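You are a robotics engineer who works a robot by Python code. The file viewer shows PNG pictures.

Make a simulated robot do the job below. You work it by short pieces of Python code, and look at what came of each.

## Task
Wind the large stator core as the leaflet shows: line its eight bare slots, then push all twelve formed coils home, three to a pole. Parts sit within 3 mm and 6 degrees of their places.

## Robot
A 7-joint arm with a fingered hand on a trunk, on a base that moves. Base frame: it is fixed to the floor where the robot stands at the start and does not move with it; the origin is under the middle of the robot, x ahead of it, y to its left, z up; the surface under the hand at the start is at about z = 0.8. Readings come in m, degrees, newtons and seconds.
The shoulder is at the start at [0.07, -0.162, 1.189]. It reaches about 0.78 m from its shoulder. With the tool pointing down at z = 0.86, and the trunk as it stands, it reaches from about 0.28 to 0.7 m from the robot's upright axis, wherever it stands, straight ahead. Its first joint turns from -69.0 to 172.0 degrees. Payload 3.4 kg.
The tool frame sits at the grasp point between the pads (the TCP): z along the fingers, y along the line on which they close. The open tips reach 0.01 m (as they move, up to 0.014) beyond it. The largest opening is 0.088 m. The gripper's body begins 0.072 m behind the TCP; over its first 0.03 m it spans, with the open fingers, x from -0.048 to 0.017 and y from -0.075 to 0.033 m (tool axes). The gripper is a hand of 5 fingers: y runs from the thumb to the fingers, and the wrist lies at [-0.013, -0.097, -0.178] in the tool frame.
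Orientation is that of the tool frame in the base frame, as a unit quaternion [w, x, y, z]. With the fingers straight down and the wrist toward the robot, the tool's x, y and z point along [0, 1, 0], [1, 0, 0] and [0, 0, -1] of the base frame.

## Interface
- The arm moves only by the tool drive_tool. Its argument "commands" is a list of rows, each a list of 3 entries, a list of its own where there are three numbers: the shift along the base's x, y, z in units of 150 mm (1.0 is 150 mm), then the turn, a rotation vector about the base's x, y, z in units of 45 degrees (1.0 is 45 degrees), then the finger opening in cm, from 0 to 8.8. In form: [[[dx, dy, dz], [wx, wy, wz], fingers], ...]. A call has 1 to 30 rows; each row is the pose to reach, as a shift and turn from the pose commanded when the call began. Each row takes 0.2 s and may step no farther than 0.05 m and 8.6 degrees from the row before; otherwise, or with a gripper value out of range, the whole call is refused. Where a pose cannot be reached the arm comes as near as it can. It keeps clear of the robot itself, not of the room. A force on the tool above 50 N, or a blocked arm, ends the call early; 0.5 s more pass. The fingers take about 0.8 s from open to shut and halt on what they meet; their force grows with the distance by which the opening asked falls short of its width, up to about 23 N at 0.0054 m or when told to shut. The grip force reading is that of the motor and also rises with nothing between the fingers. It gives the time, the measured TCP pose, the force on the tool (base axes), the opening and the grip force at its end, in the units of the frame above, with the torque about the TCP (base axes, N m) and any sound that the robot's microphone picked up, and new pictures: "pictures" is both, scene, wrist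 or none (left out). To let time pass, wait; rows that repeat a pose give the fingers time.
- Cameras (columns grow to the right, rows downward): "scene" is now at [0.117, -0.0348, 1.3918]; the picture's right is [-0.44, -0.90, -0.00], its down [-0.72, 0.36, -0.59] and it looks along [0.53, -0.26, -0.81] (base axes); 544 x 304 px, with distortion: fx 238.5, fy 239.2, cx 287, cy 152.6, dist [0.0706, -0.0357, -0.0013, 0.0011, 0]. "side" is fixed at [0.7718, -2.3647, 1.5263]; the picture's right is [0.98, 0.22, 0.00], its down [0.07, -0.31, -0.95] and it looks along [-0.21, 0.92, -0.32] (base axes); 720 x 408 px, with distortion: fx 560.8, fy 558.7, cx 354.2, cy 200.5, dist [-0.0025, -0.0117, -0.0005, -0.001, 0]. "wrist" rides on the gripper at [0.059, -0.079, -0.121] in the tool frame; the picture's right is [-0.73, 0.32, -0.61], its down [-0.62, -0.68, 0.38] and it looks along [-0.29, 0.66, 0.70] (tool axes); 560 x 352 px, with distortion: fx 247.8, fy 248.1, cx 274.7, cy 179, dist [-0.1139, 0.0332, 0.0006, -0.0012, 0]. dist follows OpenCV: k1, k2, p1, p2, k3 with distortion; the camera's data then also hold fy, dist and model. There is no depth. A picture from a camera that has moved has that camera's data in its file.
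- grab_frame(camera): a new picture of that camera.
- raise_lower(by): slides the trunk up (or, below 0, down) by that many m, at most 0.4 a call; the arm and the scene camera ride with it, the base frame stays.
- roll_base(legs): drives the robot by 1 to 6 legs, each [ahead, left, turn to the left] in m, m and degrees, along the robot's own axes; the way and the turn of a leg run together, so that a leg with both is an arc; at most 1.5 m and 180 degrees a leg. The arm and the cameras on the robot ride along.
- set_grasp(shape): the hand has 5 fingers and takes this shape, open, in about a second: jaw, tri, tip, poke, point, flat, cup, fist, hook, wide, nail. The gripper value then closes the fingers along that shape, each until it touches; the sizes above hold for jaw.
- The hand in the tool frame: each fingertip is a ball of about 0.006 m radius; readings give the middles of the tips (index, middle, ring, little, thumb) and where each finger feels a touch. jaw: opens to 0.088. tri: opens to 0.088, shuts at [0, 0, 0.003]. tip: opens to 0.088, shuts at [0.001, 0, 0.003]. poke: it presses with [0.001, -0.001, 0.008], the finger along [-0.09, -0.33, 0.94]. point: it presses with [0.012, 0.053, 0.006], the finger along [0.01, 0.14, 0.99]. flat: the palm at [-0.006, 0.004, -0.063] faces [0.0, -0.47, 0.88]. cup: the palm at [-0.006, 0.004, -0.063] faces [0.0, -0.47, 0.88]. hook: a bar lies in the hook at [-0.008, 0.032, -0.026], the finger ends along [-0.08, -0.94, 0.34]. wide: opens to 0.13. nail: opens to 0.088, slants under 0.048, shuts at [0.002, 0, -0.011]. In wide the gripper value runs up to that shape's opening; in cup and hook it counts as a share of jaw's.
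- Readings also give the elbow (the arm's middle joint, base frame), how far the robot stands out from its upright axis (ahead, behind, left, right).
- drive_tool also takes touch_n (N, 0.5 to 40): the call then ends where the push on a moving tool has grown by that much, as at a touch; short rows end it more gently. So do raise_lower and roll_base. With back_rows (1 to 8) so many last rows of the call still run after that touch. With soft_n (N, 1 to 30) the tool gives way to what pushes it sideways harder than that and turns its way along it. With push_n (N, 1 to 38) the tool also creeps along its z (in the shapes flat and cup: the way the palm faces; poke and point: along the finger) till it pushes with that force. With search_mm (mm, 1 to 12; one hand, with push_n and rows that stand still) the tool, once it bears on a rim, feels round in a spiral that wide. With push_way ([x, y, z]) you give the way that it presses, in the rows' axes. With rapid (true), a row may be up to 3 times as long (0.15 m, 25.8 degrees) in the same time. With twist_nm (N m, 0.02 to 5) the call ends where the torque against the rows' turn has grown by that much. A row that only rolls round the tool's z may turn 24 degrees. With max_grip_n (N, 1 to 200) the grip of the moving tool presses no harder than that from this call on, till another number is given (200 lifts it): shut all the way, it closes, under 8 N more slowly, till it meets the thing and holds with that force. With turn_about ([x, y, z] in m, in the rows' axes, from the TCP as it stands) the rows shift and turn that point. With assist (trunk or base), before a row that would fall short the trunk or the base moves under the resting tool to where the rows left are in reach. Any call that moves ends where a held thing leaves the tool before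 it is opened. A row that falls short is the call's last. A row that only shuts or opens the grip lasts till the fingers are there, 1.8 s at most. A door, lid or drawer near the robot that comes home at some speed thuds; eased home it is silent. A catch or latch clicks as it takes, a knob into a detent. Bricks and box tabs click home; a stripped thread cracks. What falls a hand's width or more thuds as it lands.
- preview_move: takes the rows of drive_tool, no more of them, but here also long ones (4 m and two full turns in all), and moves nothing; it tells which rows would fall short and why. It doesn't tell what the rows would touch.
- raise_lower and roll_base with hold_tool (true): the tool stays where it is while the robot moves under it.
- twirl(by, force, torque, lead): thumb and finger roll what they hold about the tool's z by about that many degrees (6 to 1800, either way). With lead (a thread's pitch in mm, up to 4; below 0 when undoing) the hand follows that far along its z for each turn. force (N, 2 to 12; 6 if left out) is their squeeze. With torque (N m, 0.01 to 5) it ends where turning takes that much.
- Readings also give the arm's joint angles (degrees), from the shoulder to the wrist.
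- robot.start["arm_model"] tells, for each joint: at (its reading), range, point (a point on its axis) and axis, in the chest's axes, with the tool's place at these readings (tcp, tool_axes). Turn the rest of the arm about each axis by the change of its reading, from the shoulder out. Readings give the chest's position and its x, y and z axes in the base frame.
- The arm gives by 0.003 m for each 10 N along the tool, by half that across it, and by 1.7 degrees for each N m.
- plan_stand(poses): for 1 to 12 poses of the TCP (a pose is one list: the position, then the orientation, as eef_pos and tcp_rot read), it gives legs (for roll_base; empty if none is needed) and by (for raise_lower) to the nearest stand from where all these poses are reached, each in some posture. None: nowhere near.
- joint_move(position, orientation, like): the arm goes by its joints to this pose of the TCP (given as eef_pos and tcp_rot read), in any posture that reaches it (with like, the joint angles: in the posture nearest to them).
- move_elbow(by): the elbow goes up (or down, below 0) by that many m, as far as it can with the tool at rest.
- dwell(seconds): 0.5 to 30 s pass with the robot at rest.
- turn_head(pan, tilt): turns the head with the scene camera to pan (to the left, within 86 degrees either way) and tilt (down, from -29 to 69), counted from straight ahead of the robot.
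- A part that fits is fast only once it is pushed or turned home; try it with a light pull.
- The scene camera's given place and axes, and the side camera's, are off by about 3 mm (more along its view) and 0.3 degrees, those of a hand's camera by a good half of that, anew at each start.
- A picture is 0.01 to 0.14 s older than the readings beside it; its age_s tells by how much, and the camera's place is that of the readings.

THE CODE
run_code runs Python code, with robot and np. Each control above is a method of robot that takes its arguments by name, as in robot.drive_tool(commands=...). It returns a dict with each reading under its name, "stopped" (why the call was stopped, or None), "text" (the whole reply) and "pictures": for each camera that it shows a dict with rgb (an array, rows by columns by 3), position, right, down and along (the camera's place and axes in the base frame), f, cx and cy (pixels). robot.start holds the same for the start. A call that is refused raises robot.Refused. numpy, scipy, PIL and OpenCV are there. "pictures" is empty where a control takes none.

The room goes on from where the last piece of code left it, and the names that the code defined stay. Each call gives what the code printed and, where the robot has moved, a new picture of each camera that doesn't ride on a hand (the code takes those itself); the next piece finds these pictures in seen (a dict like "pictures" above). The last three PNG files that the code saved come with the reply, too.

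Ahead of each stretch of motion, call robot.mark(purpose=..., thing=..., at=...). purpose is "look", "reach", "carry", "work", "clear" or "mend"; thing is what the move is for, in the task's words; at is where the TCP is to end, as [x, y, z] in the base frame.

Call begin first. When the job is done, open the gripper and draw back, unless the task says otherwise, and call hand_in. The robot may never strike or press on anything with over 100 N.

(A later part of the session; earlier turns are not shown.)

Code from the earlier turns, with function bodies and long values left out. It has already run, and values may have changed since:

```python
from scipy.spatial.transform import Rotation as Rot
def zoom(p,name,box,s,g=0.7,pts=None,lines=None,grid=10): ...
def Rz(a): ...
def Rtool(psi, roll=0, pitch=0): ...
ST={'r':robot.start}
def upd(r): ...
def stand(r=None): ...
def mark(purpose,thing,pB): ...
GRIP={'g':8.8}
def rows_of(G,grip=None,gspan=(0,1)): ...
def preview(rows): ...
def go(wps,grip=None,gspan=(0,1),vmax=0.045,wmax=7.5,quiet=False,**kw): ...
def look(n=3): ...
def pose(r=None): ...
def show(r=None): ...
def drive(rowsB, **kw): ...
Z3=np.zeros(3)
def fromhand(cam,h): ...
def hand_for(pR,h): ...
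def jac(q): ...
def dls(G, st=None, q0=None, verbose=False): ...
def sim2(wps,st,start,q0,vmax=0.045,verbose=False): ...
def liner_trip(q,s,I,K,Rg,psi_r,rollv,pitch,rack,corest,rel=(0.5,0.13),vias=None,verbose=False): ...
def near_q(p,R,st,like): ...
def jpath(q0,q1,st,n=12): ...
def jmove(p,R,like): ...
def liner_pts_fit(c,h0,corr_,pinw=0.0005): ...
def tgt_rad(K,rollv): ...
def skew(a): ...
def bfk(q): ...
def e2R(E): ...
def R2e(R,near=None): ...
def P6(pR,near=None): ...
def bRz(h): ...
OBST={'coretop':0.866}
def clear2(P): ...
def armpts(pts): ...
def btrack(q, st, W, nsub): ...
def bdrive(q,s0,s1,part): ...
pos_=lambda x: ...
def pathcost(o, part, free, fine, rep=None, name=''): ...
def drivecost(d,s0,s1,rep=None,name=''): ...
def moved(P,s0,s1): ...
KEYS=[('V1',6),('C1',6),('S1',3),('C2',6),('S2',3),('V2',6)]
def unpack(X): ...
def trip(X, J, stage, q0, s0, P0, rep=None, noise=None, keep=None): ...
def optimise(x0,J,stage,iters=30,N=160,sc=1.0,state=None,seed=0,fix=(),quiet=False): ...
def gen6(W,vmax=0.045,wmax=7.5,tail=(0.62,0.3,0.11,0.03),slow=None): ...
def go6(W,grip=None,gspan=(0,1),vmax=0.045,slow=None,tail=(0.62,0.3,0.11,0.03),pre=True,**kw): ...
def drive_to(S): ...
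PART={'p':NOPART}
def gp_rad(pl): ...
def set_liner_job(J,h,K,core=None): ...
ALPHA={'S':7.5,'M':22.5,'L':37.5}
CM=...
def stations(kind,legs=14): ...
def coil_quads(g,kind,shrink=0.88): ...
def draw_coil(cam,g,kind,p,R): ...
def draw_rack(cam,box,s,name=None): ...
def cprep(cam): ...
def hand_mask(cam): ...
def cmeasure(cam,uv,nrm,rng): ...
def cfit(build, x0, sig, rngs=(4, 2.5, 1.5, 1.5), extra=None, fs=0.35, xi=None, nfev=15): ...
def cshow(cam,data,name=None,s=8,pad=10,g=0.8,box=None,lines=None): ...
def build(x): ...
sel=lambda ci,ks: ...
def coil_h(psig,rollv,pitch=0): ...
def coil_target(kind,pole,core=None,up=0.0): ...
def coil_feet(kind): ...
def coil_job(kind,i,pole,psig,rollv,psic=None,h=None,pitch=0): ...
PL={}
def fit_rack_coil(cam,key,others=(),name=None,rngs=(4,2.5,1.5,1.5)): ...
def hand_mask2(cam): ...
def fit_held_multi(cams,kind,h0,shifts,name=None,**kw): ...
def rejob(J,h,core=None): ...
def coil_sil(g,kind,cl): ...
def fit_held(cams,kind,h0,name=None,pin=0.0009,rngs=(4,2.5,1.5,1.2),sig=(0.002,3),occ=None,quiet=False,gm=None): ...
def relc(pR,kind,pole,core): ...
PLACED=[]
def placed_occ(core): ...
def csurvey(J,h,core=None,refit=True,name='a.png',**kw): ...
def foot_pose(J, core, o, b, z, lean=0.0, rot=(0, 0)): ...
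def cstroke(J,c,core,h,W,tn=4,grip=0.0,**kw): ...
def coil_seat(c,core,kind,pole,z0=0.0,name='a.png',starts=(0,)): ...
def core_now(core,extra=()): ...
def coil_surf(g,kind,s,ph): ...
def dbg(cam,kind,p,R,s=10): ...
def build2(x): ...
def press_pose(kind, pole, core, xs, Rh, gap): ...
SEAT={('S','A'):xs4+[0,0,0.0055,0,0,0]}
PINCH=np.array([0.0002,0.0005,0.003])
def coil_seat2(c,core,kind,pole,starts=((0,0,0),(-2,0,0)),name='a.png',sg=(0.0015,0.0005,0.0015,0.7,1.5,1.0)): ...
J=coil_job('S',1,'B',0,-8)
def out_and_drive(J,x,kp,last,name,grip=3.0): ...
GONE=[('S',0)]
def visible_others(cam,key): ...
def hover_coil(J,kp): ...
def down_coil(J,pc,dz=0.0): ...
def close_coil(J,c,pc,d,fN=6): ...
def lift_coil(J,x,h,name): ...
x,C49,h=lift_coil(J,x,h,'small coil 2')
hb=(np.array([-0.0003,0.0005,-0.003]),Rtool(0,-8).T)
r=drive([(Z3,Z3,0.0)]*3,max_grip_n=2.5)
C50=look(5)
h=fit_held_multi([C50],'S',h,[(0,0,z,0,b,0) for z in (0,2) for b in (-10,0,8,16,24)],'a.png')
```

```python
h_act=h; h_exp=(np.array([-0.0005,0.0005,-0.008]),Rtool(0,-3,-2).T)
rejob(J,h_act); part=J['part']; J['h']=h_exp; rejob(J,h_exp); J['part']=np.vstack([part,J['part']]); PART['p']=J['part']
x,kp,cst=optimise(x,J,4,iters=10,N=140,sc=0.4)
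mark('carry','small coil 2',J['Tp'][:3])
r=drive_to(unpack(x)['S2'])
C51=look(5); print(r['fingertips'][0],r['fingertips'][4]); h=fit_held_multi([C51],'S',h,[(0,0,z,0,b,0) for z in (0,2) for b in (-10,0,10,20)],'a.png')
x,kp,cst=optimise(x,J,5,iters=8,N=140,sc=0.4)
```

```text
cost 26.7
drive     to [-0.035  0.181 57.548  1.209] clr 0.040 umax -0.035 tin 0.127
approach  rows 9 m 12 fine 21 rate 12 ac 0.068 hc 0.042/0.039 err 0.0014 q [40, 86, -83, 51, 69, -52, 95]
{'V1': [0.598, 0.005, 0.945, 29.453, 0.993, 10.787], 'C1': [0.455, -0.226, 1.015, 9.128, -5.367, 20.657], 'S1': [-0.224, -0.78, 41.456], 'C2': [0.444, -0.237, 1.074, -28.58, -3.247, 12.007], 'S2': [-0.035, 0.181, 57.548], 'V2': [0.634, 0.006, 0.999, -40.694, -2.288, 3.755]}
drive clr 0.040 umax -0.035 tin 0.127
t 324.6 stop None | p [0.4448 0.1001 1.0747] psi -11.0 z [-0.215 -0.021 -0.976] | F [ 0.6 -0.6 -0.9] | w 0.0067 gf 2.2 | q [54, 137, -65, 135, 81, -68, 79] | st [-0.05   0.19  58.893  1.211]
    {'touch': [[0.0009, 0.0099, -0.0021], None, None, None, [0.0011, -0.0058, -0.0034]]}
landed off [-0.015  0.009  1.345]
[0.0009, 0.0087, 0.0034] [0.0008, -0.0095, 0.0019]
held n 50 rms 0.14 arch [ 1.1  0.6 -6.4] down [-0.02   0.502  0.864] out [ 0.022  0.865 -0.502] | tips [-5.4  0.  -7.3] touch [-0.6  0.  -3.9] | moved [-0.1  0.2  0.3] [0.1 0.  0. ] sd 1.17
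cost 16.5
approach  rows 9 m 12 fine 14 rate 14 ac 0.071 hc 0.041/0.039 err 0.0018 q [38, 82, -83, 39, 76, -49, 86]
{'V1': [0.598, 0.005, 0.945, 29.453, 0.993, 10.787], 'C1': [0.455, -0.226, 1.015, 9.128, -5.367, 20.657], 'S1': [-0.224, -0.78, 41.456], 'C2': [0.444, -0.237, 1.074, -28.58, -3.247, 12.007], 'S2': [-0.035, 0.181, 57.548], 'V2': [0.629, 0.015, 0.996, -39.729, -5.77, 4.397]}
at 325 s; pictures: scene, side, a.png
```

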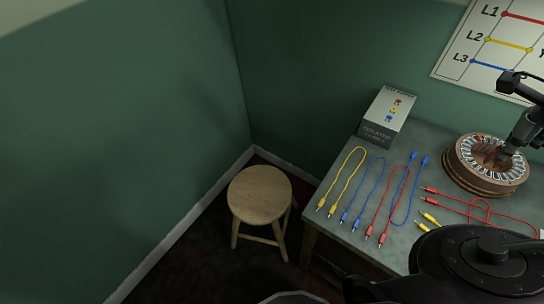

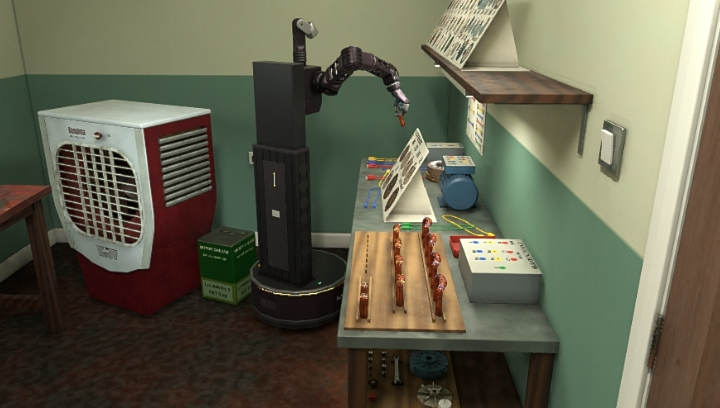

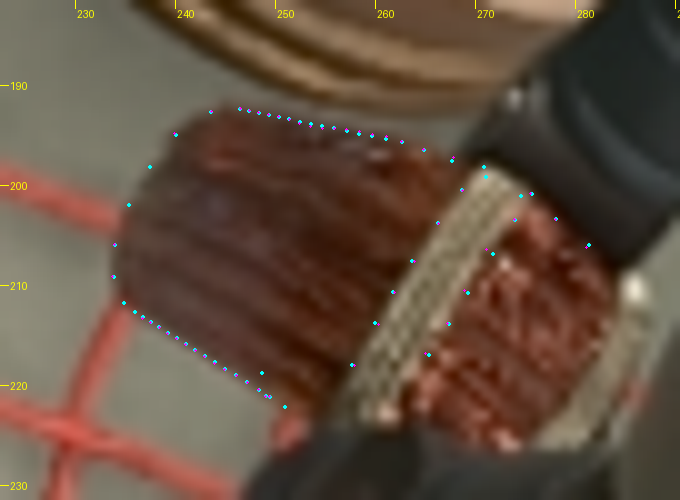

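```python
W=kp['approach'][:-1].copy(); W[-1,2]+=0.004; W[-2,2]+=0.004
G=gen6(W); rows=rows_of(G); print(dls(G)); print(preview(rows))
rows+= [[rows[-1][0],rows[-1][1],1.0]]*3
r=upd(robot.drive_tool(commands=rows)); GRIP['g']=1.0; show()
C52=look(5); print(r['fingertips'][0],r['fingertips'][4])
hb=(np.array([-0.0003,0.0005,-0.005]),Rtool(0,-3).T)
h=fit_held_multi([C52],'S',hb,[(0,0,z,0,b,0) for z in (-2,2) for b in (8,0,-8,-16,-24,-32)],'a.png')
zoom(C52,'b.png',(170,150,330,290),7,g=0.7,grid=10)
```

```text
{'n': 11, 'm': 11, 'step': 14, 'ac': np.float64(0.066), 'hc': np.float64(0.04), 'err': np.float64(0.0), 'q': [33, 92, -68, 51, 71, -57, 86]}
preview: every row is in reach
True
t 329.1 stop None | p [ 0.7024 -0.033   0.9276] psi -52.7 z [-0.017 -0.059 -0.998] | F [-0.2 -0.2 -1.8] | w 0.0105 gf 0.1 | q [42, 93, -77, 54, 70, -58, 88] | st [-0.049  0.188 58.893  1.211]
    {'mean force': [-0.19, 0.03, -0.52], 'touch': [[0.0003, 0.0095, -0.0036], None, None, None, [0.0003, -0.0075, 0.0]]}
[0.001, 0.0099, 0.0036] [0.001, -0.012, 0.0031]
held n 55 rms 0.23 arch [ 0.4  0.  -4.7] down [0.03  0.265 0.964] out [ 0.01   0.964 -0.265] | tips [-3.2  0.4 -7.5] touch [ 0.2 -0.2 -3.1] | moved [ 0.2 -0.3 -0.4] [-0.1 -0.1  0.4] sd 1.19
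at 330 s; pictures: scene, side, a.png, b.png
```

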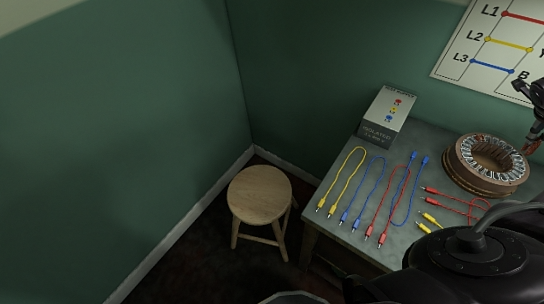

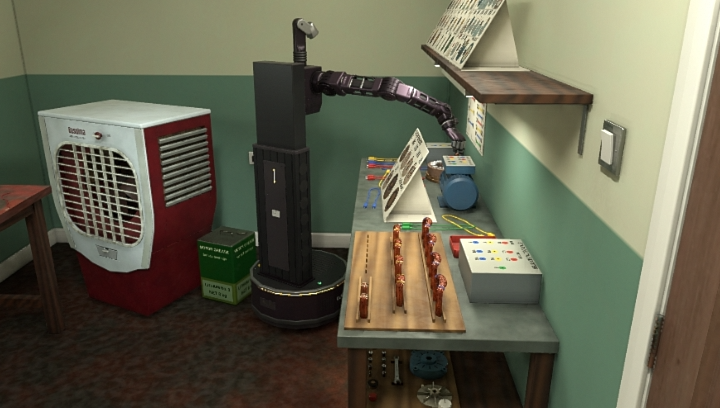

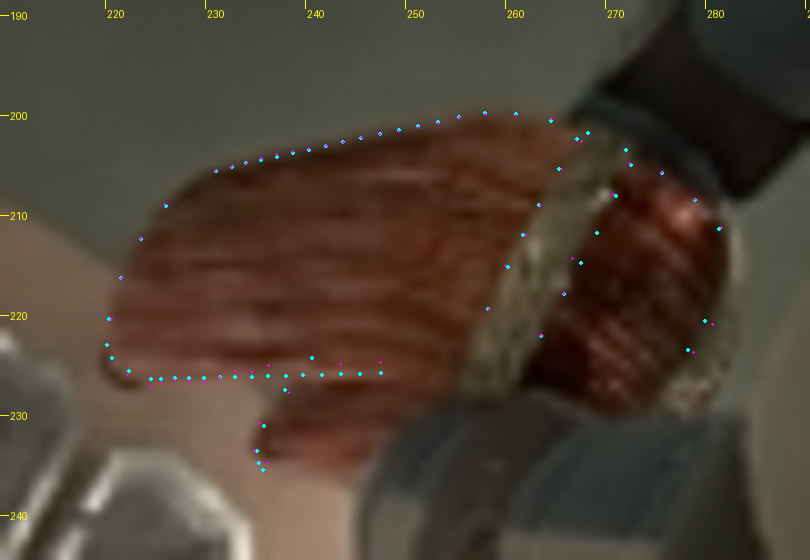

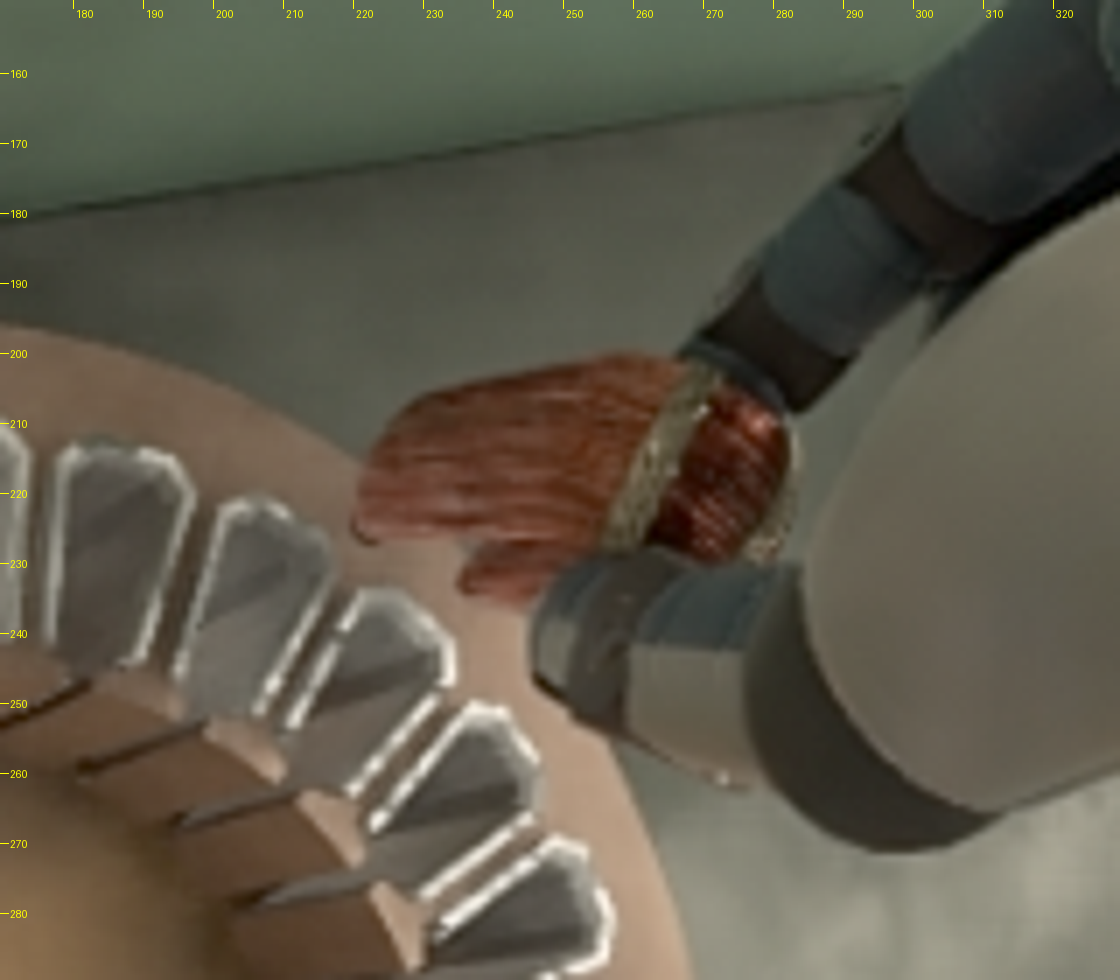

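```python
c,core,h=csurvey(J,h,None,name=None)
mark('work','small coil 2 into its two slots',J['Tq'][:3])
hp=hand_for(foot_pose(J,core,-1.3,0,6.0,-12.5),h); print(R2e(hp[1]),sim2([hp],stand(),pose(),ST['r']['joint angles']))
p0,R0=pose()
go([((p0+hp[0])/2+[0,0,0.003],Rot.from_matrix(np.array([R0,hp[1]])).mean().as_matrix()),hp],vmax=0.008)
c,core,h=csurvey(J,h,core); C53=c
```

```text
held n 55 rms 0.23 arch [ 0.5 -0.  -4.8] down [0.03  0.264 0.964] out [ 0.013  0.964 -0.265] | tips [-3.1  0.3 -7.6] touch [ 0.2 -0.3 -3.1] | moved [ 0.1 -0.  -0. ] [0.  0.1 0.2] sd 1.20
core n 251 rms 0.18 [0.6642 0.0191 0.8624] yaw 37.32 [0.0012 0.0027]
feet (out,aside,over core top) mm [[17.0, -1.7, 16.5], [17.3, -1.7, 16.8]] rot [ -1.1 -17.3   1.3]
[-53.7663  -1.6507   2.7397] {'n': 5, 'm': 23, 'step': 2, 'ac': np.float64(0.076), 'hc': np.float64(0.043), 'err': np.float64(0.0), 'q': [41, 92, -77, 52, 76, -57, 86]}
t 330.9 stop None | p [ 0.6939 -0.0207  0.9181] psi -53.5 z [-0.056  0.015 -0.998] | F [-0.2 -0.3 -0.3] | w 0.0105 gf 0.0 | q [41, 93, -77, 54, 75, -57, 87] | st [-0.049  0.188 58.893  1.211]
    {'touch': [[0.0009, 0.0087, -0.0053], None, None, None, [0.0011, -0.0082, -0.0003]]}
held n 59 rms 0.22 arch [ 0.7 -0.1 -3.7] down [0.007 0.31  0.951] out [-0.013  0.951 -0.31 ] | tips [-3.  -0.4 -5.9] touch [ 0.   0.3 -1. ] | moved [ 0.2 -0.1  1. ] [-1.3 -2.7 -1.4] sd 1.10
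core n 250 rms 0.17 [0.6643 0.0178 0.8625] yaw 37.45 [0.0024 0.0025]
feet (out,aside,over core top) mm [[-0.1, -0.9, 5.2], [-0.6, -0.9, 5.6]] rot [ -1.5 -15.4  -1.3]
at 331 s; pictures: scene, side, a.png
```

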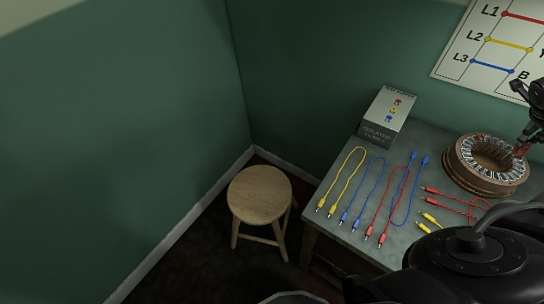

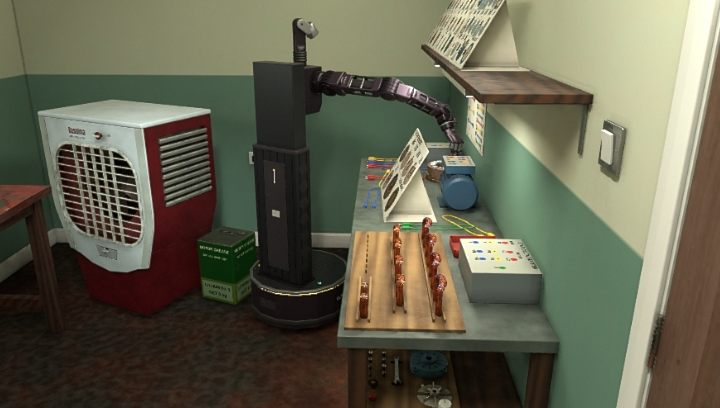

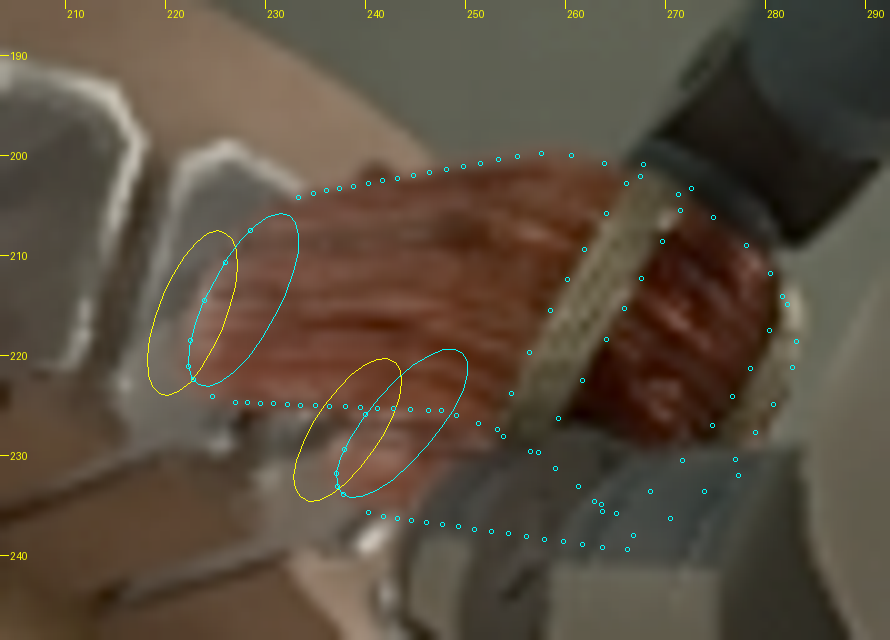

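```python
def cstroke_pivot(J,c,core,h,W,tn=4,grip=None,dE=(0,0,0),**kw):
    # the hand leads the arch; the coil pivots in the fingers
    p0,R0=c['tcp']; e0=R2e(R0); rows=[]; grip=GRIP['g'] if grip is None else grip
    for i,(o,b,z,t) in enumerate(W):
        R=e2R(e0+np.array(dE)*np.clip((i-2)/(len(W)-4),0,1)); rows.append((foot_pose(J,core,o,b,z,t)[0]-R@h[0]-p0,Rot.from_matrix(R@R0.T).as_rotvec(degrees=True),grip))
    return drive(rows,touch_n=tn,**kw)
W=[(-1.3,0.3,4.0,-15.4),(-1.2,0.5,1.5,-15.4),(-0.5,0.5,-1.5,-15.4),(0.2,0.3,-4,-14),(0.4,0,-6,-10.5),(0.4,0,-8.5,-7),(0.3,0,-12,-4),(0.2,0,-16.5,-2),(0,0,-21,-1),(0,0,-26,-0.5),(0,0,-30,-0.5)]
r=cstroke_pivot(J,c,core,h,W,dE=(0,0,-5))
c,core=core_now(core,[coil_quads(CM,'S',1.4)@coil_target('S','B',core)[1].T+coil_target('S','B',core,0.016)[0]]); C54=c
xs=coil_seat2(c,core,'S','B',starts=((0,0,15),(-2,0,16),(0,0,19)),sg=(0.002,0.0005,0.02,0.7,2,1))
```

```text
t 333.7 stop None | p [ 0.7025 -0.032   0.8844] psi -53.4 z [-0.002 -0.044 -0.999] | F [-0.4  0.6 -0.2] | w 0.0081 gf 0.4 | q [38, 88, -80, 48, 72, -52, 92] | st [-0.049  0.188 58.893  1.211]
    {'touch': [[0.0014, 0.0091, -0.0055], None, None, None, [-0.0003, -0.008, -0.0024]]}
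core n 198 rms 0.19 [0.6638 0.0186 0.8616] yaw 37.44 [0.0027 0.0038]
coil S B off mm [-0.33  0.12 15.84] rot [0.  0.4 0.5] n 9 rms 0.23 sd [0.93 0.44 3.85] [0.7 1.7 0.9]
at 334 s; pictures: scene, side, a.png
```

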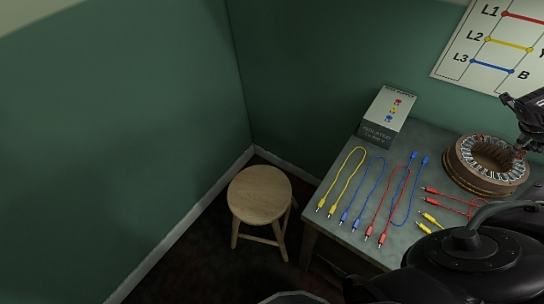

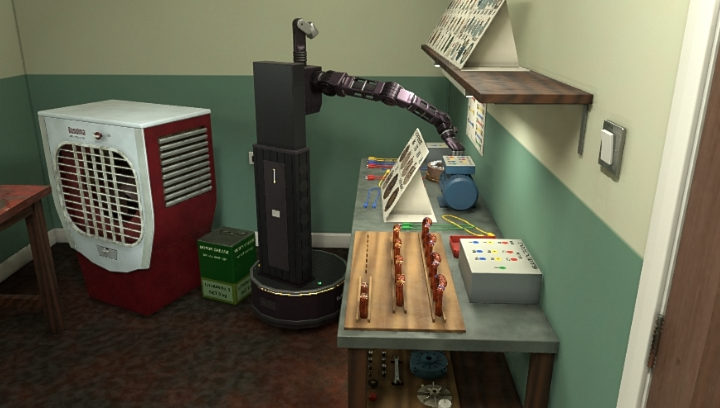

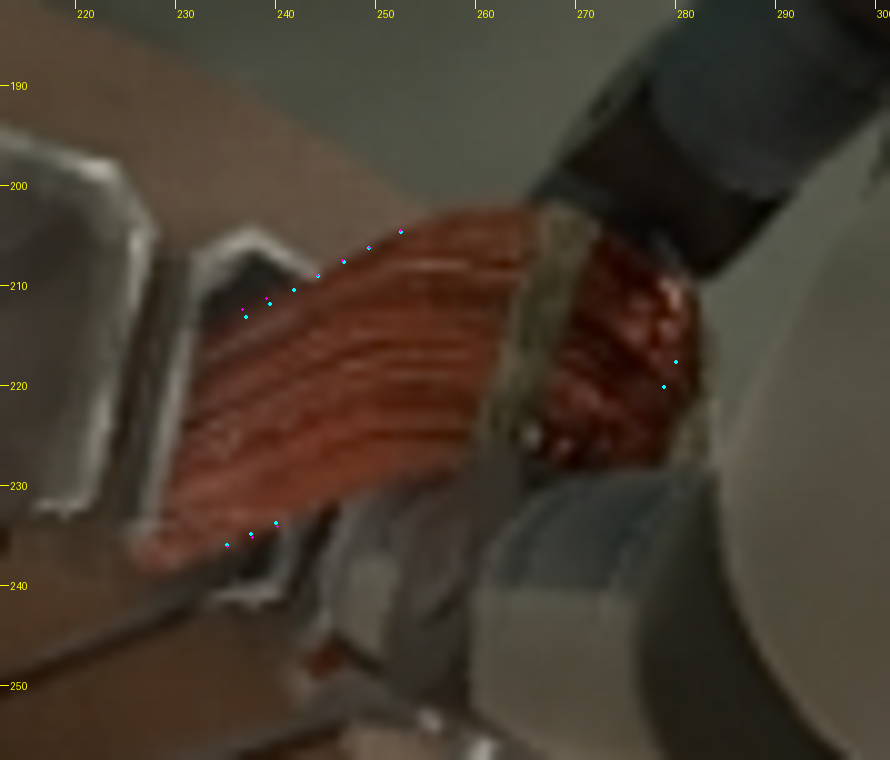

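```python
import inspect,time
print(pose()); print(stand())
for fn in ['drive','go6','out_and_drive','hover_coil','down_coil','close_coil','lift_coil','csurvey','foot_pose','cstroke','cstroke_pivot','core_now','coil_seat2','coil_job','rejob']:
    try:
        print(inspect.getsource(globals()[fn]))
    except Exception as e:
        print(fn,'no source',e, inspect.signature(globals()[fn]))
```

```text
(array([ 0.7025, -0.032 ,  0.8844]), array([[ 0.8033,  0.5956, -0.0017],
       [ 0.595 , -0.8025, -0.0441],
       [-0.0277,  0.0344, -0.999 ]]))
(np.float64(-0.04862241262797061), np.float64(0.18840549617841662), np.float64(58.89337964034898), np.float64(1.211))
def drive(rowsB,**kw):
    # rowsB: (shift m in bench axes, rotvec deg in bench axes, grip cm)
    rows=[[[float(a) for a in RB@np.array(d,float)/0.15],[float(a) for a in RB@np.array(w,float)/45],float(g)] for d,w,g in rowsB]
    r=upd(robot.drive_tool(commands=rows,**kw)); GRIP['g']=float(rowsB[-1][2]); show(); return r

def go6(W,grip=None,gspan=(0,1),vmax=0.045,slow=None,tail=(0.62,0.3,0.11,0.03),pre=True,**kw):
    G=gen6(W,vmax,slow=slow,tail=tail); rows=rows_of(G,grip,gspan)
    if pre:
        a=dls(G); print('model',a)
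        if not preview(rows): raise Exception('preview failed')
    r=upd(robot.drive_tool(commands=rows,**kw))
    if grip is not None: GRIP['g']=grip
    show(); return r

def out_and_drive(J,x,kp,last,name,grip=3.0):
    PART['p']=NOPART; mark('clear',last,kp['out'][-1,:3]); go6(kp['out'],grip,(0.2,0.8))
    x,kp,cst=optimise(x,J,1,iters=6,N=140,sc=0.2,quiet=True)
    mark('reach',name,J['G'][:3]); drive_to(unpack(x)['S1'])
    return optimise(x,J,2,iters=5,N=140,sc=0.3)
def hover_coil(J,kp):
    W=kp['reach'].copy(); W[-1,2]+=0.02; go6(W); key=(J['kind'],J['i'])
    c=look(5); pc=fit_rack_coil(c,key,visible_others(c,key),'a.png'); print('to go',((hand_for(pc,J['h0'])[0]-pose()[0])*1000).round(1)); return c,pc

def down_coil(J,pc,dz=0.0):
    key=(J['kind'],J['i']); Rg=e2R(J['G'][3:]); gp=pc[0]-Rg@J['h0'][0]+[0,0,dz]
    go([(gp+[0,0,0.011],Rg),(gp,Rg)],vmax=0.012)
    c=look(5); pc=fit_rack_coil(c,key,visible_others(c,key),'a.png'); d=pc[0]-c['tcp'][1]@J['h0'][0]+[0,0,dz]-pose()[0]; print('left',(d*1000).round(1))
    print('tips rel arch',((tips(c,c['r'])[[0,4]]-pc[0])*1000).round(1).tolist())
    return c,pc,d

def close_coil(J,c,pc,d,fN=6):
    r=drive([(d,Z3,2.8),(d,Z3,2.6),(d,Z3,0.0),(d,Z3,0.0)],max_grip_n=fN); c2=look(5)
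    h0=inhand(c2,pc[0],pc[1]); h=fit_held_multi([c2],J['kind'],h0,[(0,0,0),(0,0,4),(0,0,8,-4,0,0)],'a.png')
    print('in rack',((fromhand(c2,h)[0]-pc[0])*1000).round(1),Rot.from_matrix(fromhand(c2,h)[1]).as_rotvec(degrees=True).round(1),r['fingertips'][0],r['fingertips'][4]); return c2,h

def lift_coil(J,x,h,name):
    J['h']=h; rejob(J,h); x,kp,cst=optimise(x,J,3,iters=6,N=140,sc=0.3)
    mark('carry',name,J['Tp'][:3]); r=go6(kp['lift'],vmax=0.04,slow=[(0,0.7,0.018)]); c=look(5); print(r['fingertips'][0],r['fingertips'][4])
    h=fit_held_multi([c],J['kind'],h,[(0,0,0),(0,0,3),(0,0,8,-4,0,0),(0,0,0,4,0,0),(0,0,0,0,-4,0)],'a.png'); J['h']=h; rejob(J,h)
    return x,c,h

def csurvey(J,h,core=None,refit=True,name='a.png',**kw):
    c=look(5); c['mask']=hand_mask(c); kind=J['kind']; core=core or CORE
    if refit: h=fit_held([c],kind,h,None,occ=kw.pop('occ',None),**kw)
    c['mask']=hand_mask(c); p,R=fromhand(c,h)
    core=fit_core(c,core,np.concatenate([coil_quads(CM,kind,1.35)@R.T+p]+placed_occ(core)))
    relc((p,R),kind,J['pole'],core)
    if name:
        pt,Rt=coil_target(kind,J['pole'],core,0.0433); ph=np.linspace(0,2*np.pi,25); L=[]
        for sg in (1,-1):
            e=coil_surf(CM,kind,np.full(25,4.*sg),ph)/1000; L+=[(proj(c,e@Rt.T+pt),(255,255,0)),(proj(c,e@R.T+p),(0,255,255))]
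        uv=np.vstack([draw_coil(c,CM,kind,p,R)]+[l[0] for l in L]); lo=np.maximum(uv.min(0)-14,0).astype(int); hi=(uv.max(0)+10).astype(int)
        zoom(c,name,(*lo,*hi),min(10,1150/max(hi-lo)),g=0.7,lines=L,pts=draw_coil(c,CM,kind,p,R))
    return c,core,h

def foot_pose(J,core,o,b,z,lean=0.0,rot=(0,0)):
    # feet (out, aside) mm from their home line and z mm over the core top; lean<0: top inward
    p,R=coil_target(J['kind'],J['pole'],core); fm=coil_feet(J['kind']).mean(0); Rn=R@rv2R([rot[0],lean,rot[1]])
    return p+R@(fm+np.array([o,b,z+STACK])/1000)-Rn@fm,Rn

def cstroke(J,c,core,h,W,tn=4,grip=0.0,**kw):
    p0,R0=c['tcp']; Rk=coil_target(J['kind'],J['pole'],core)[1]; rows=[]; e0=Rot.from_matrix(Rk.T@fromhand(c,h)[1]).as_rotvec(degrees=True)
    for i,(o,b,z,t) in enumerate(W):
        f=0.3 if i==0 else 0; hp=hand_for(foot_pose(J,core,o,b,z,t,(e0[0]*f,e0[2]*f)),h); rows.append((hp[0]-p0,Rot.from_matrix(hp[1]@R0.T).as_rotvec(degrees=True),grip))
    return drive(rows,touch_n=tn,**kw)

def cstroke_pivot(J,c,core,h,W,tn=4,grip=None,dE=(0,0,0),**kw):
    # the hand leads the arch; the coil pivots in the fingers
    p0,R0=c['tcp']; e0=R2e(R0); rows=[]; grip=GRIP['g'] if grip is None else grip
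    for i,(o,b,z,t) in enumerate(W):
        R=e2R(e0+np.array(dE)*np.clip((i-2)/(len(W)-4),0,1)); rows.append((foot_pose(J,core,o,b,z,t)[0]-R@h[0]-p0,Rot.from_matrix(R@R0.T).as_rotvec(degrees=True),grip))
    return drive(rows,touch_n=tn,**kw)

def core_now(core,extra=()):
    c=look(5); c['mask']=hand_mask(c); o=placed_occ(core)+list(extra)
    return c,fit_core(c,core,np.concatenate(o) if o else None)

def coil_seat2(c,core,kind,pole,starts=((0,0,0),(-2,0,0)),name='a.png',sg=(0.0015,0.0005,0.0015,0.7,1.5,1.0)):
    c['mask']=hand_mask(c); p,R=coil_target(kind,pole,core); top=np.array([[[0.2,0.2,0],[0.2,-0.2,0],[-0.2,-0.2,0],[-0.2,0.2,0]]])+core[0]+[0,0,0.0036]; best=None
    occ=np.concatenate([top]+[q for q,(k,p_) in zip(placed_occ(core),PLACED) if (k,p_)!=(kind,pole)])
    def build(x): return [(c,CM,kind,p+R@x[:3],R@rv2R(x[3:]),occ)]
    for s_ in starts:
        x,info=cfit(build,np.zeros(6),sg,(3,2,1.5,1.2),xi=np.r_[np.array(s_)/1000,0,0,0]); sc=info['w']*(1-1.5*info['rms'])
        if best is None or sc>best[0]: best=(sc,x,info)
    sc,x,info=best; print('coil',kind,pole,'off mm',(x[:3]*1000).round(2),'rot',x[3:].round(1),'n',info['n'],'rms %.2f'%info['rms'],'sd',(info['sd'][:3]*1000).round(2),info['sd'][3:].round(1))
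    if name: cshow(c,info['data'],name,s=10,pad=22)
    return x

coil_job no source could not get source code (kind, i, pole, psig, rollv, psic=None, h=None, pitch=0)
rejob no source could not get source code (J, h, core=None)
at 334 s; pictures: none, as the robot has not moved
```

```python
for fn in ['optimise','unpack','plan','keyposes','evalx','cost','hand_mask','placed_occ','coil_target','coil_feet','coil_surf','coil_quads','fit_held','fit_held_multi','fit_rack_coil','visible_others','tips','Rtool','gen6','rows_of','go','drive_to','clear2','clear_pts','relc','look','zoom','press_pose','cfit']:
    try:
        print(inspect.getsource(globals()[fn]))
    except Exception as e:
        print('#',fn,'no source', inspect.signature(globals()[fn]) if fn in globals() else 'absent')
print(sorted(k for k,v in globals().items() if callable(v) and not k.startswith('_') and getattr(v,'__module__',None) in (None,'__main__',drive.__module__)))
print(J); print(unpack(x)); print(OBST); print(CM)
```

```text
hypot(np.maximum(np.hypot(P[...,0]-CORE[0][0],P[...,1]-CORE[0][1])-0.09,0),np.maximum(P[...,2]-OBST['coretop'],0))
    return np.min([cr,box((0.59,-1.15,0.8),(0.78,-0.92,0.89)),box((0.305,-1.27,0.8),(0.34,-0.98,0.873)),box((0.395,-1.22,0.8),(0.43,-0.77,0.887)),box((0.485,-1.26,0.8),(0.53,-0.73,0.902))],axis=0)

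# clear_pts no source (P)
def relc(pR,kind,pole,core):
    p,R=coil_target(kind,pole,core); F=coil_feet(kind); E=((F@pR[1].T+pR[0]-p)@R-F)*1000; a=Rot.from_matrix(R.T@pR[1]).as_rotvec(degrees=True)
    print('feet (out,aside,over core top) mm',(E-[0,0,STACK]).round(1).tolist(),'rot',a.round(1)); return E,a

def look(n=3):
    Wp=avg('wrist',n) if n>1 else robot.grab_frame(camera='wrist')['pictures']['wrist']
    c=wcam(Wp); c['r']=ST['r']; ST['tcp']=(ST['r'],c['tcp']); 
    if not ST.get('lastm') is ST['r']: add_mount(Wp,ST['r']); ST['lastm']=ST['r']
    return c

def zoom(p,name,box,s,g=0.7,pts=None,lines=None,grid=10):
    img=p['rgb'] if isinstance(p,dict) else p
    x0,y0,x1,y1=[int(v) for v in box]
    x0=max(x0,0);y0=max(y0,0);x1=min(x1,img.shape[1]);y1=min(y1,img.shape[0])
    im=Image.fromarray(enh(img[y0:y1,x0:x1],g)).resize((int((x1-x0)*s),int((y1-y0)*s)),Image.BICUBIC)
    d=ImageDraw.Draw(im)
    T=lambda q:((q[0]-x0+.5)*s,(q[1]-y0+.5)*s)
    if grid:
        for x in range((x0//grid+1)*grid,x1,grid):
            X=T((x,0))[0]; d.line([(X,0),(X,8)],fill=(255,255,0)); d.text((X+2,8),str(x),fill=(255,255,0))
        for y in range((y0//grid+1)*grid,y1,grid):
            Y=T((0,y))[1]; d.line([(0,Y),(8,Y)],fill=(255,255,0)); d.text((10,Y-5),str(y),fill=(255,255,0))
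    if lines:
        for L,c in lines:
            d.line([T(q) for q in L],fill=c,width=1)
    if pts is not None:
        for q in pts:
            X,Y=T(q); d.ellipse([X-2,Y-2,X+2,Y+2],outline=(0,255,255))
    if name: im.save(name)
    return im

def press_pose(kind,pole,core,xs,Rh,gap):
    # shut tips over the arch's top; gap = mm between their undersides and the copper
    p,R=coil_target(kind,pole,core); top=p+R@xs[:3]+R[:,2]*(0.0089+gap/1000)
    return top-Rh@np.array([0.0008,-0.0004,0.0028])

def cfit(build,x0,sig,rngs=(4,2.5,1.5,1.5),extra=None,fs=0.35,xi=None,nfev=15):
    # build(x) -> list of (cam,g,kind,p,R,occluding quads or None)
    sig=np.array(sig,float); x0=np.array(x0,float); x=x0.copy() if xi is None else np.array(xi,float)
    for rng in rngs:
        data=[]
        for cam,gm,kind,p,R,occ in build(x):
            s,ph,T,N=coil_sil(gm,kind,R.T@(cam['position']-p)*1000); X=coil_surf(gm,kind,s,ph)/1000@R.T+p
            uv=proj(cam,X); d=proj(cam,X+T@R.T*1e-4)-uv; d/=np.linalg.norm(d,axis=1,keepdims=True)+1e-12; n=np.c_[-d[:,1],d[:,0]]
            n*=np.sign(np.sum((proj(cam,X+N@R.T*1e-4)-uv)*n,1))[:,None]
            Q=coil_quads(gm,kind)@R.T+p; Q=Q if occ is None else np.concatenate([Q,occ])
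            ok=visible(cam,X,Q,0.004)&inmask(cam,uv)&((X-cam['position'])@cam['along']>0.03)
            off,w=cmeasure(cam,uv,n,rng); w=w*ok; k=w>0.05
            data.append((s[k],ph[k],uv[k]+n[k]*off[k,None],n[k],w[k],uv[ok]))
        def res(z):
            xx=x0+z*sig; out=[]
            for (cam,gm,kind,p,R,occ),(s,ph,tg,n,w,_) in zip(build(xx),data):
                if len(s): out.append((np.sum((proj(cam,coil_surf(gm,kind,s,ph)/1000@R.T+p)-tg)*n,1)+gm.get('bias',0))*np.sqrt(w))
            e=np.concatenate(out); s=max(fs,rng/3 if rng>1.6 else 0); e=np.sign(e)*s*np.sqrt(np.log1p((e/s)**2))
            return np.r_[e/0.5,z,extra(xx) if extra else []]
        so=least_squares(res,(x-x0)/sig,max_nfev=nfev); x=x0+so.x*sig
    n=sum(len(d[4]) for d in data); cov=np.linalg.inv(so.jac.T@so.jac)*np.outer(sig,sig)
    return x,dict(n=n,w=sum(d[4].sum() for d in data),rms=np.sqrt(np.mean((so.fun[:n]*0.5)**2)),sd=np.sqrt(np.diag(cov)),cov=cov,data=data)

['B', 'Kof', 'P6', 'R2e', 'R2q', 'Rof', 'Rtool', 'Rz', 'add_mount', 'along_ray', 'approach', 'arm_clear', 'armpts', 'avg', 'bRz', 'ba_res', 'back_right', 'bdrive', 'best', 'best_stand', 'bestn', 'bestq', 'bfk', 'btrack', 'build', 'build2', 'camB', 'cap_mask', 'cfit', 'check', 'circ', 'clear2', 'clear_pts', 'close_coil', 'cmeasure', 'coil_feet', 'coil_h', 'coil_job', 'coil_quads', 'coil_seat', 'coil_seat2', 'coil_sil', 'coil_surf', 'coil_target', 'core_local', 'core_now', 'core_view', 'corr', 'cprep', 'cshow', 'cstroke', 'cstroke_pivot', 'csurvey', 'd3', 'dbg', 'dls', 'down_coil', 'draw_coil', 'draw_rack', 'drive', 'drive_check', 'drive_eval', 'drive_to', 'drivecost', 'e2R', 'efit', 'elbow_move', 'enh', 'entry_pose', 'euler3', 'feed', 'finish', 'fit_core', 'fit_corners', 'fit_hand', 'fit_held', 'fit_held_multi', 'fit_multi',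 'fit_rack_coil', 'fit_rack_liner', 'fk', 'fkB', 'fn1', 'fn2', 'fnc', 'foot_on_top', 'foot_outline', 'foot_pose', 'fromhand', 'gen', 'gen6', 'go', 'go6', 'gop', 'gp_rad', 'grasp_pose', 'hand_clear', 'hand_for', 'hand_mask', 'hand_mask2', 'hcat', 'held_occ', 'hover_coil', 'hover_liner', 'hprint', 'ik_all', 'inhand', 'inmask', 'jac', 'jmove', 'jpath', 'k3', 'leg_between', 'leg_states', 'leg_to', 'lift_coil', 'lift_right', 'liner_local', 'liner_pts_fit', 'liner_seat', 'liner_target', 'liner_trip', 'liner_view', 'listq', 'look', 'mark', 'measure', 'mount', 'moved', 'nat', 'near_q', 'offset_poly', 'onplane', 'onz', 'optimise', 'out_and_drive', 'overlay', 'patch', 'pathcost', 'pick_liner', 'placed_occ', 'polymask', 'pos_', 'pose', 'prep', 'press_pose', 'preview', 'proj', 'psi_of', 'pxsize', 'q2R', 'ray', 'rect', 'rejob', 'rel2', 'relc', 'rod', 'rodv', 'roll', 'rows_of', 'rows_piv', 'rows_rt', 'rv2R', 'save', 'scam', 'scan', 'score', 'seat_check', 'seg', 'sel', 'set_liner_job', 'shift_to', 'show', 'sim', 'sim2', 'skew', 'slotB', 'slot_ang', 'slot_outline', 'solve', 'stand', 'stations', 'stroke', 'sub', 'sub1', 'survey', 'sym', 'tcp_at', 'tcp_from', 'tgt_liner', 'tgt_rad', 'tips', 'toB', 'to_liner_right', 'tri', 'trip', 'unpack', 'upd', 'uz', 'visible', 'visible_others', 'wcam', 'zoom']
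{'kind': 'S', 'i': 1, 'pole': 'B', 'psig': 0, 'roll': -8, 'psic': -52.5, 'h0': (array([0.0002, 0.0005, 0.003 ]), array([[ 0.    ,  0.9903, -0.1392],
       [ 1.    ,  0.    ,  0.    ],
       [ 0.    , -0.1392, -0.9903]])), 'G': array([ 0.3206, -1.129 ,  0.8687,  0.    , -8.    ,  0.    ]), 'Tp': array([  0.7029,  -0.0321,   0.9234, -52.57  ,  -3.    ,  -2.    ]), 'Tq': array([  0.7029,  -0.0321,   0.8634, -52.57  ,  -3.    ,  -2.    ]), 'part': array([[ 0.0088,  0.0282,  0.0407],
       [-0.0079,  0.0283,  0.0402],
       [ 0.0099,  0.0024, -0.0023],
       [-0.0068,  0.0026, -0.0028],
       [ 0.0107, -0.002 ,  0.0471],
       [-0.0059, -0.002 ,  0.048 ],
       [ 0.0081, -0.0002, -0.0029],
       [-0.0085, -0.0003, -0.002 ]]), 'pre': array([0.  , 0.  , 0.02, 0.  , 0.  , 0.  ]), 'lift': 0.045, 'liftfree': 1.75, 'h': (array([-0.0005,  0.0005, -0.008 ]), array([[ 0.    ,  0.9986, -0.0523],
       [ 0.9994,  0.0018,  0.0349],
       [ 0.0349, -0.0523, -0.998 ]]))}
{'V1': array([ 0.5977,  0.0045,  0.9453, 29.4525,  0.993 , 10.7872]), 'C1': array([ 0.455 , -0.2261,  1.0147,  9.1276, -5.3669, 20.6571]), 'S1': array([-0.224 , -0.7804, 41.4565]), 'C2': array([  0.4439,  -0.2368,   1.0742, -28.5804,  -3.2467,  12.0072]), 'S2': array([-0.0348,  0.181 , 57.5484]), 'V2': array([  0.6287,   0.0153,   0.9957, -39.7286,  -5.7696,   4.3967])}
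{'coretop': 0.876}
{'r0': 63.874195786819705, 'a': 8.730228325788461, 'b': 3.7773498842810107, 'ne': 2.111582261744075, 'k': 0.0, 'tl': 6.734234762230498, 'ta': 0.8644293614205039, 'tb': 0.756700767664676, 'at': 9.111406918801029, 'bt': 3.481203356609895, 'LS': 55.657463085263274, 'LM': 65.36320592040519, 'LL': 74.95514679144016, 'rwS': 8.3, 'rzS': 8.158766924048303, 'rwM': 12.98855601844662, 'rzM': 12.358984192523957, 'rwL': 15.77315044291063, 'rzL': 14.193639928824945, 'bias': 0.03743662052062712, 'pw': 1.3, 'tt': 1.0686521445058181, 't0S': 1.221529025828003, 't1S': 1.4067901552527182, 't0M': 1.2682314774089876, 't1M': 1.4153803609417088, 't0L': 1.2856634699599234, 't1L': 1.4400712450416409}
at 334 s; pictures: none, as the robot has not moved
```

```python
mark('carry','small coil 2',pose()[0]+[0,0,-0.003])
d=np.array([0,0,-0.003])
r=drive([(d*0.6,Z3,1.0),(d,Z3,1.6),(d,Z3,2.3),(d,Z3,2.9),(d,Z3,2.9)],touch_n=4)
print(r.get('sound'))
PLACED.append(('S','B')); GONE.append(('S',1))
c,core=core_now(core)
xs=coil_seat2(c,core,'S','B',name='a.png'); SEAT[('S','B')]=xs
zoom(c,'b.png',(120,100,480,352),3)
```

```text
t 335.4 stop None | p [ 0.7045 -0.0319  0.8806] psi -53.5 z [-0.001 -0.045 -0.999] | F [-0.7 -0.1  0.1] | w 0.029 gf 0.0 | q [38, 87, -80, 47, 73, -51, 91] | st [-0.049  0.188 58.893  1.211]
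    {'mean force': [-0.38, 0.36, 0.02]}
None
core n 187 rms 0.19 [0.6645 0.0184 0.8615] yaw 37.38 [0.003  0.0042]
coil S B off mm [ 0.43  0.51 -0.81] rot [-0.1 -0.   0.6] n 32 rms 0.22 sd [0.53 0.35 0.75] [0.6 1.3 0.8]
at 335 s; pictures: scene, side, a.png, b.png
```

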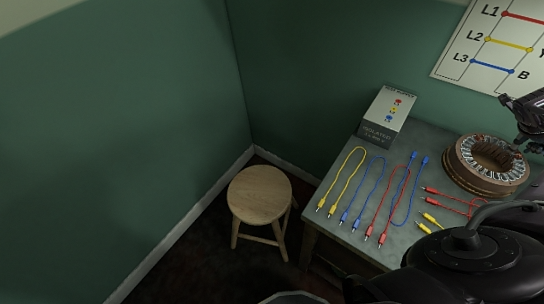

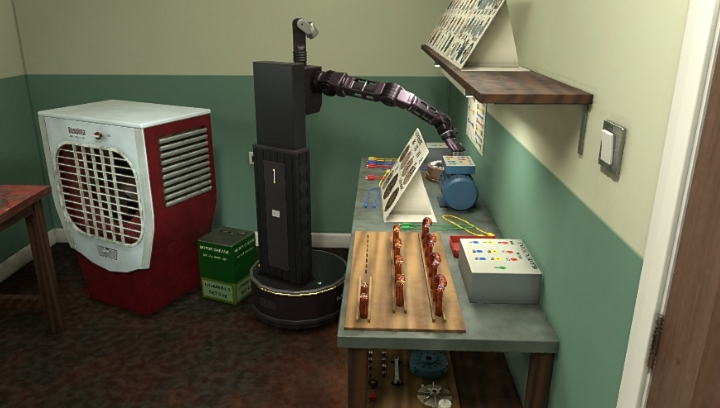

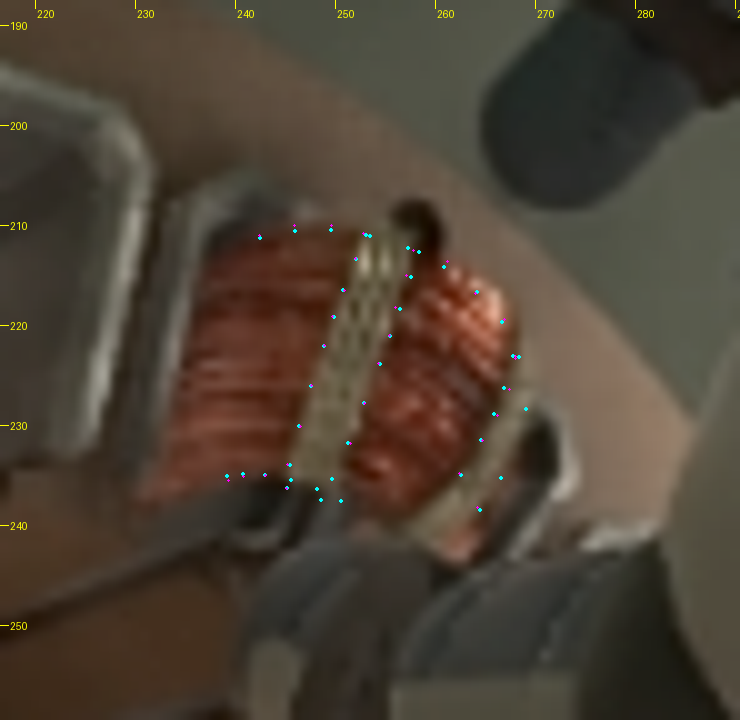

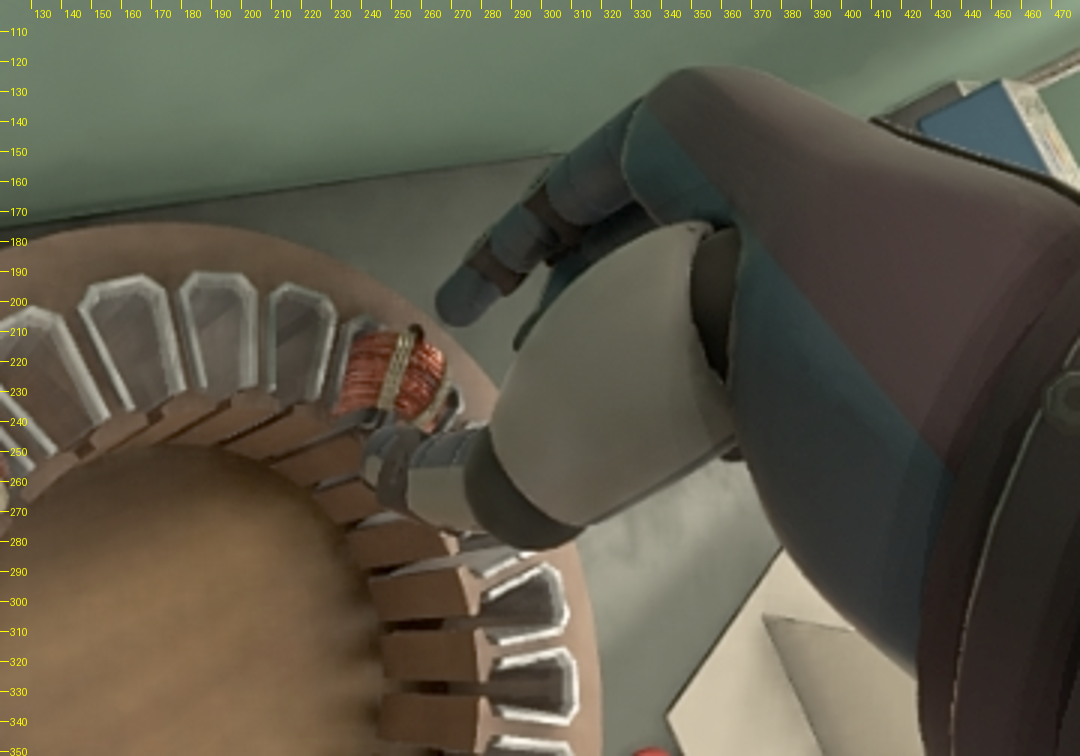

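```python
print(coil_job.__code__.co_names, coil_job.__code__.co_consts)
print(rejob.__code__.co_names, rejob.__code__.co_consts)
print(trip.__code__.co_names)
print(KEYS, ALPHA, PINCH)
print({k:(type(v),len(v)) for k,v in PL.items()})
print(unpack(PL['SC1'][0]))
print(ST['r']['fingertips'])
def job2(kind,i,pole,psig,roll,psic,pitch,depth,out=0.0):
    # depth: tips' middle this far under the arch's centre
    global PINCH
    Rg=Rtool(psig,roll,pitch); PINCH=np.array([0.0005,0.0003,0.003])+Rg.T@np.array([-out,0,depth])
    return coil_job(kind,i,pole,psig,roll,psic,None,pitch)
J=job2('S',2,'C',0,-22,127.5,-8,0.010); print(J)
```

```text
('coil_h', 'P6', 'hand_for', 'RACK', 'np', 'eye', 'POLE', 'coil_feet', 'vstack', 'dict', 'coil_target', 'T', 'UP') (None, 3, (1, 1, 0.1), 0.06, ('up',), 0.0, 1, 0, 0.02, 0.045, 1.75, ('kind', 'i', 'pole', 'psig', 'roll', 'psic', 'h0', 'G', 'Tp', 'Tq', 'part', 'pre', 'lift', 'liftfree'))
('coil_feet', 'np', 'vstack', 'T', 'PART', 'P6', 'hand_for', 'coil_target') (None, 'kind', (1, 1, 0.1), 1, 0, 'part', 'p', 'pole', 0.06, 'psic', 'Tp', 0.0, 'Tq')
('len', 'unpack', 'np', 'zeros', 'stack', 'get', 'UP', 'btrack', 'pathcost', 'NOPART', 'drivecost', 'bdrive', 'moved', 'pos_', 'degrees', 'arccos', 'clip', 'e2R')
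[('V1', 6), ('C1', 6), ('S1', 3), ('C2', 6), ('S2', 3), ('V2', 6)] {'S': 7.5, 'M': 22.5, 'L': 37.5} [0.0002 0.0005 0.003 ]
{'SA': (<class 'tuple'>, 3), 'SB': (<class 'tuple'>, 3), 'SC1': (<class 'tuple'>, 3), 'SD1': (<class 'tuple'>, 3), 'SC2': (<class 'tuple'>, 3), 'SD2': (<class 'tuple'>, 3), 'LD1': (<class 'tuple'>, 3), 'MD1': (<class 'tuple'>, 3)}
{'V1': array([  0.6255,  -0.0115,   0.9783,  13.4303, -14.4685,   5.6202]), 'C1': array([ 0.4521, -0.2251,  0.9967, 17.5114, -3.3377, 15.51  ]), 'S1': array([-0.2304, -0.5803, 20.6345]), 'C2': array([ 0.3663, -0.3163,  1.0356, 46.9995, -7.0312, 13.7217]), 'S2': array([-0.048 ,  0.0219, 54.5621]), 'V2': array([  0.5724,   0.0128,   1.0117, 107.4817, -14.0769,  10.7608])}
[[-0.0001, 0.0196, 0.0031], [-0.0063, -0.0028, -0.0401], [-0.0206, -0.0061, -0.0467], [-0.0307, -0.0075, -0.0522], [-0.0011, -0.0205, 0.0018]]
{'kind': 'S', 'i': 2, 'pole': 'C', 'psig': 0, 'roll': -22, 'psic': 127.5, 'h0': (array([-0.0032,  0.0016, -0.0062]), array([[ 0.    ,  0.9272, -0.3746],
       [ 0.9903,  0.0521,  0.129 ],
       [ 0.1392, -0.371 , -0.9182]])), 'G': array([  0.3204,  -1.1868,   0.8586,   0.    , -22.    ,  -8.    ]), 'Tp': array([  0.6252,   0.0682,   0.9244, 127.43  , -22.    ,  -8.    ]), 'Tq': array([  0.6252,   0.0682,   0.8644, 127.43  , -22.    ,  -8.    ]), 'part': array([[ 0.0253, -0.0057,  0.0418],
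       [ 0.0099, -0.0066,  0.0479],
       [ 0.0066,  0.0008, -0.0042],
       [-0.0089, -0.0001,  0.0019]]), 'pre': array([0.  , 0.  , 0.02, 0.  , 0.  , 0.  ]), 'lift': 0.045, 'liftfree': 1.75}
at 335 s; pictures: none, as the robot has not moved
```

```python
t0=time.time()
x0=PL['SC1'][0].copy(); 
print(len(x0), x0[12:15])
x0[0:6]=[0.62,0.0,0.96,-35,-5,4]
x0[13]=-0.5803-0.0583*2+0.0  # rack v shift
print(PL['SC1'][1]['reach'][-1] if isinstance(PL['SC1'][1],dict) else PL['SC1'][1])
```

```text
30 [-0.2304 -0.5803 20.6345]
[  0.3206  -1.0702   0.8677   0.     -22.       0.    ]
at 335 s; pictures: none, as the robot has not moved
```

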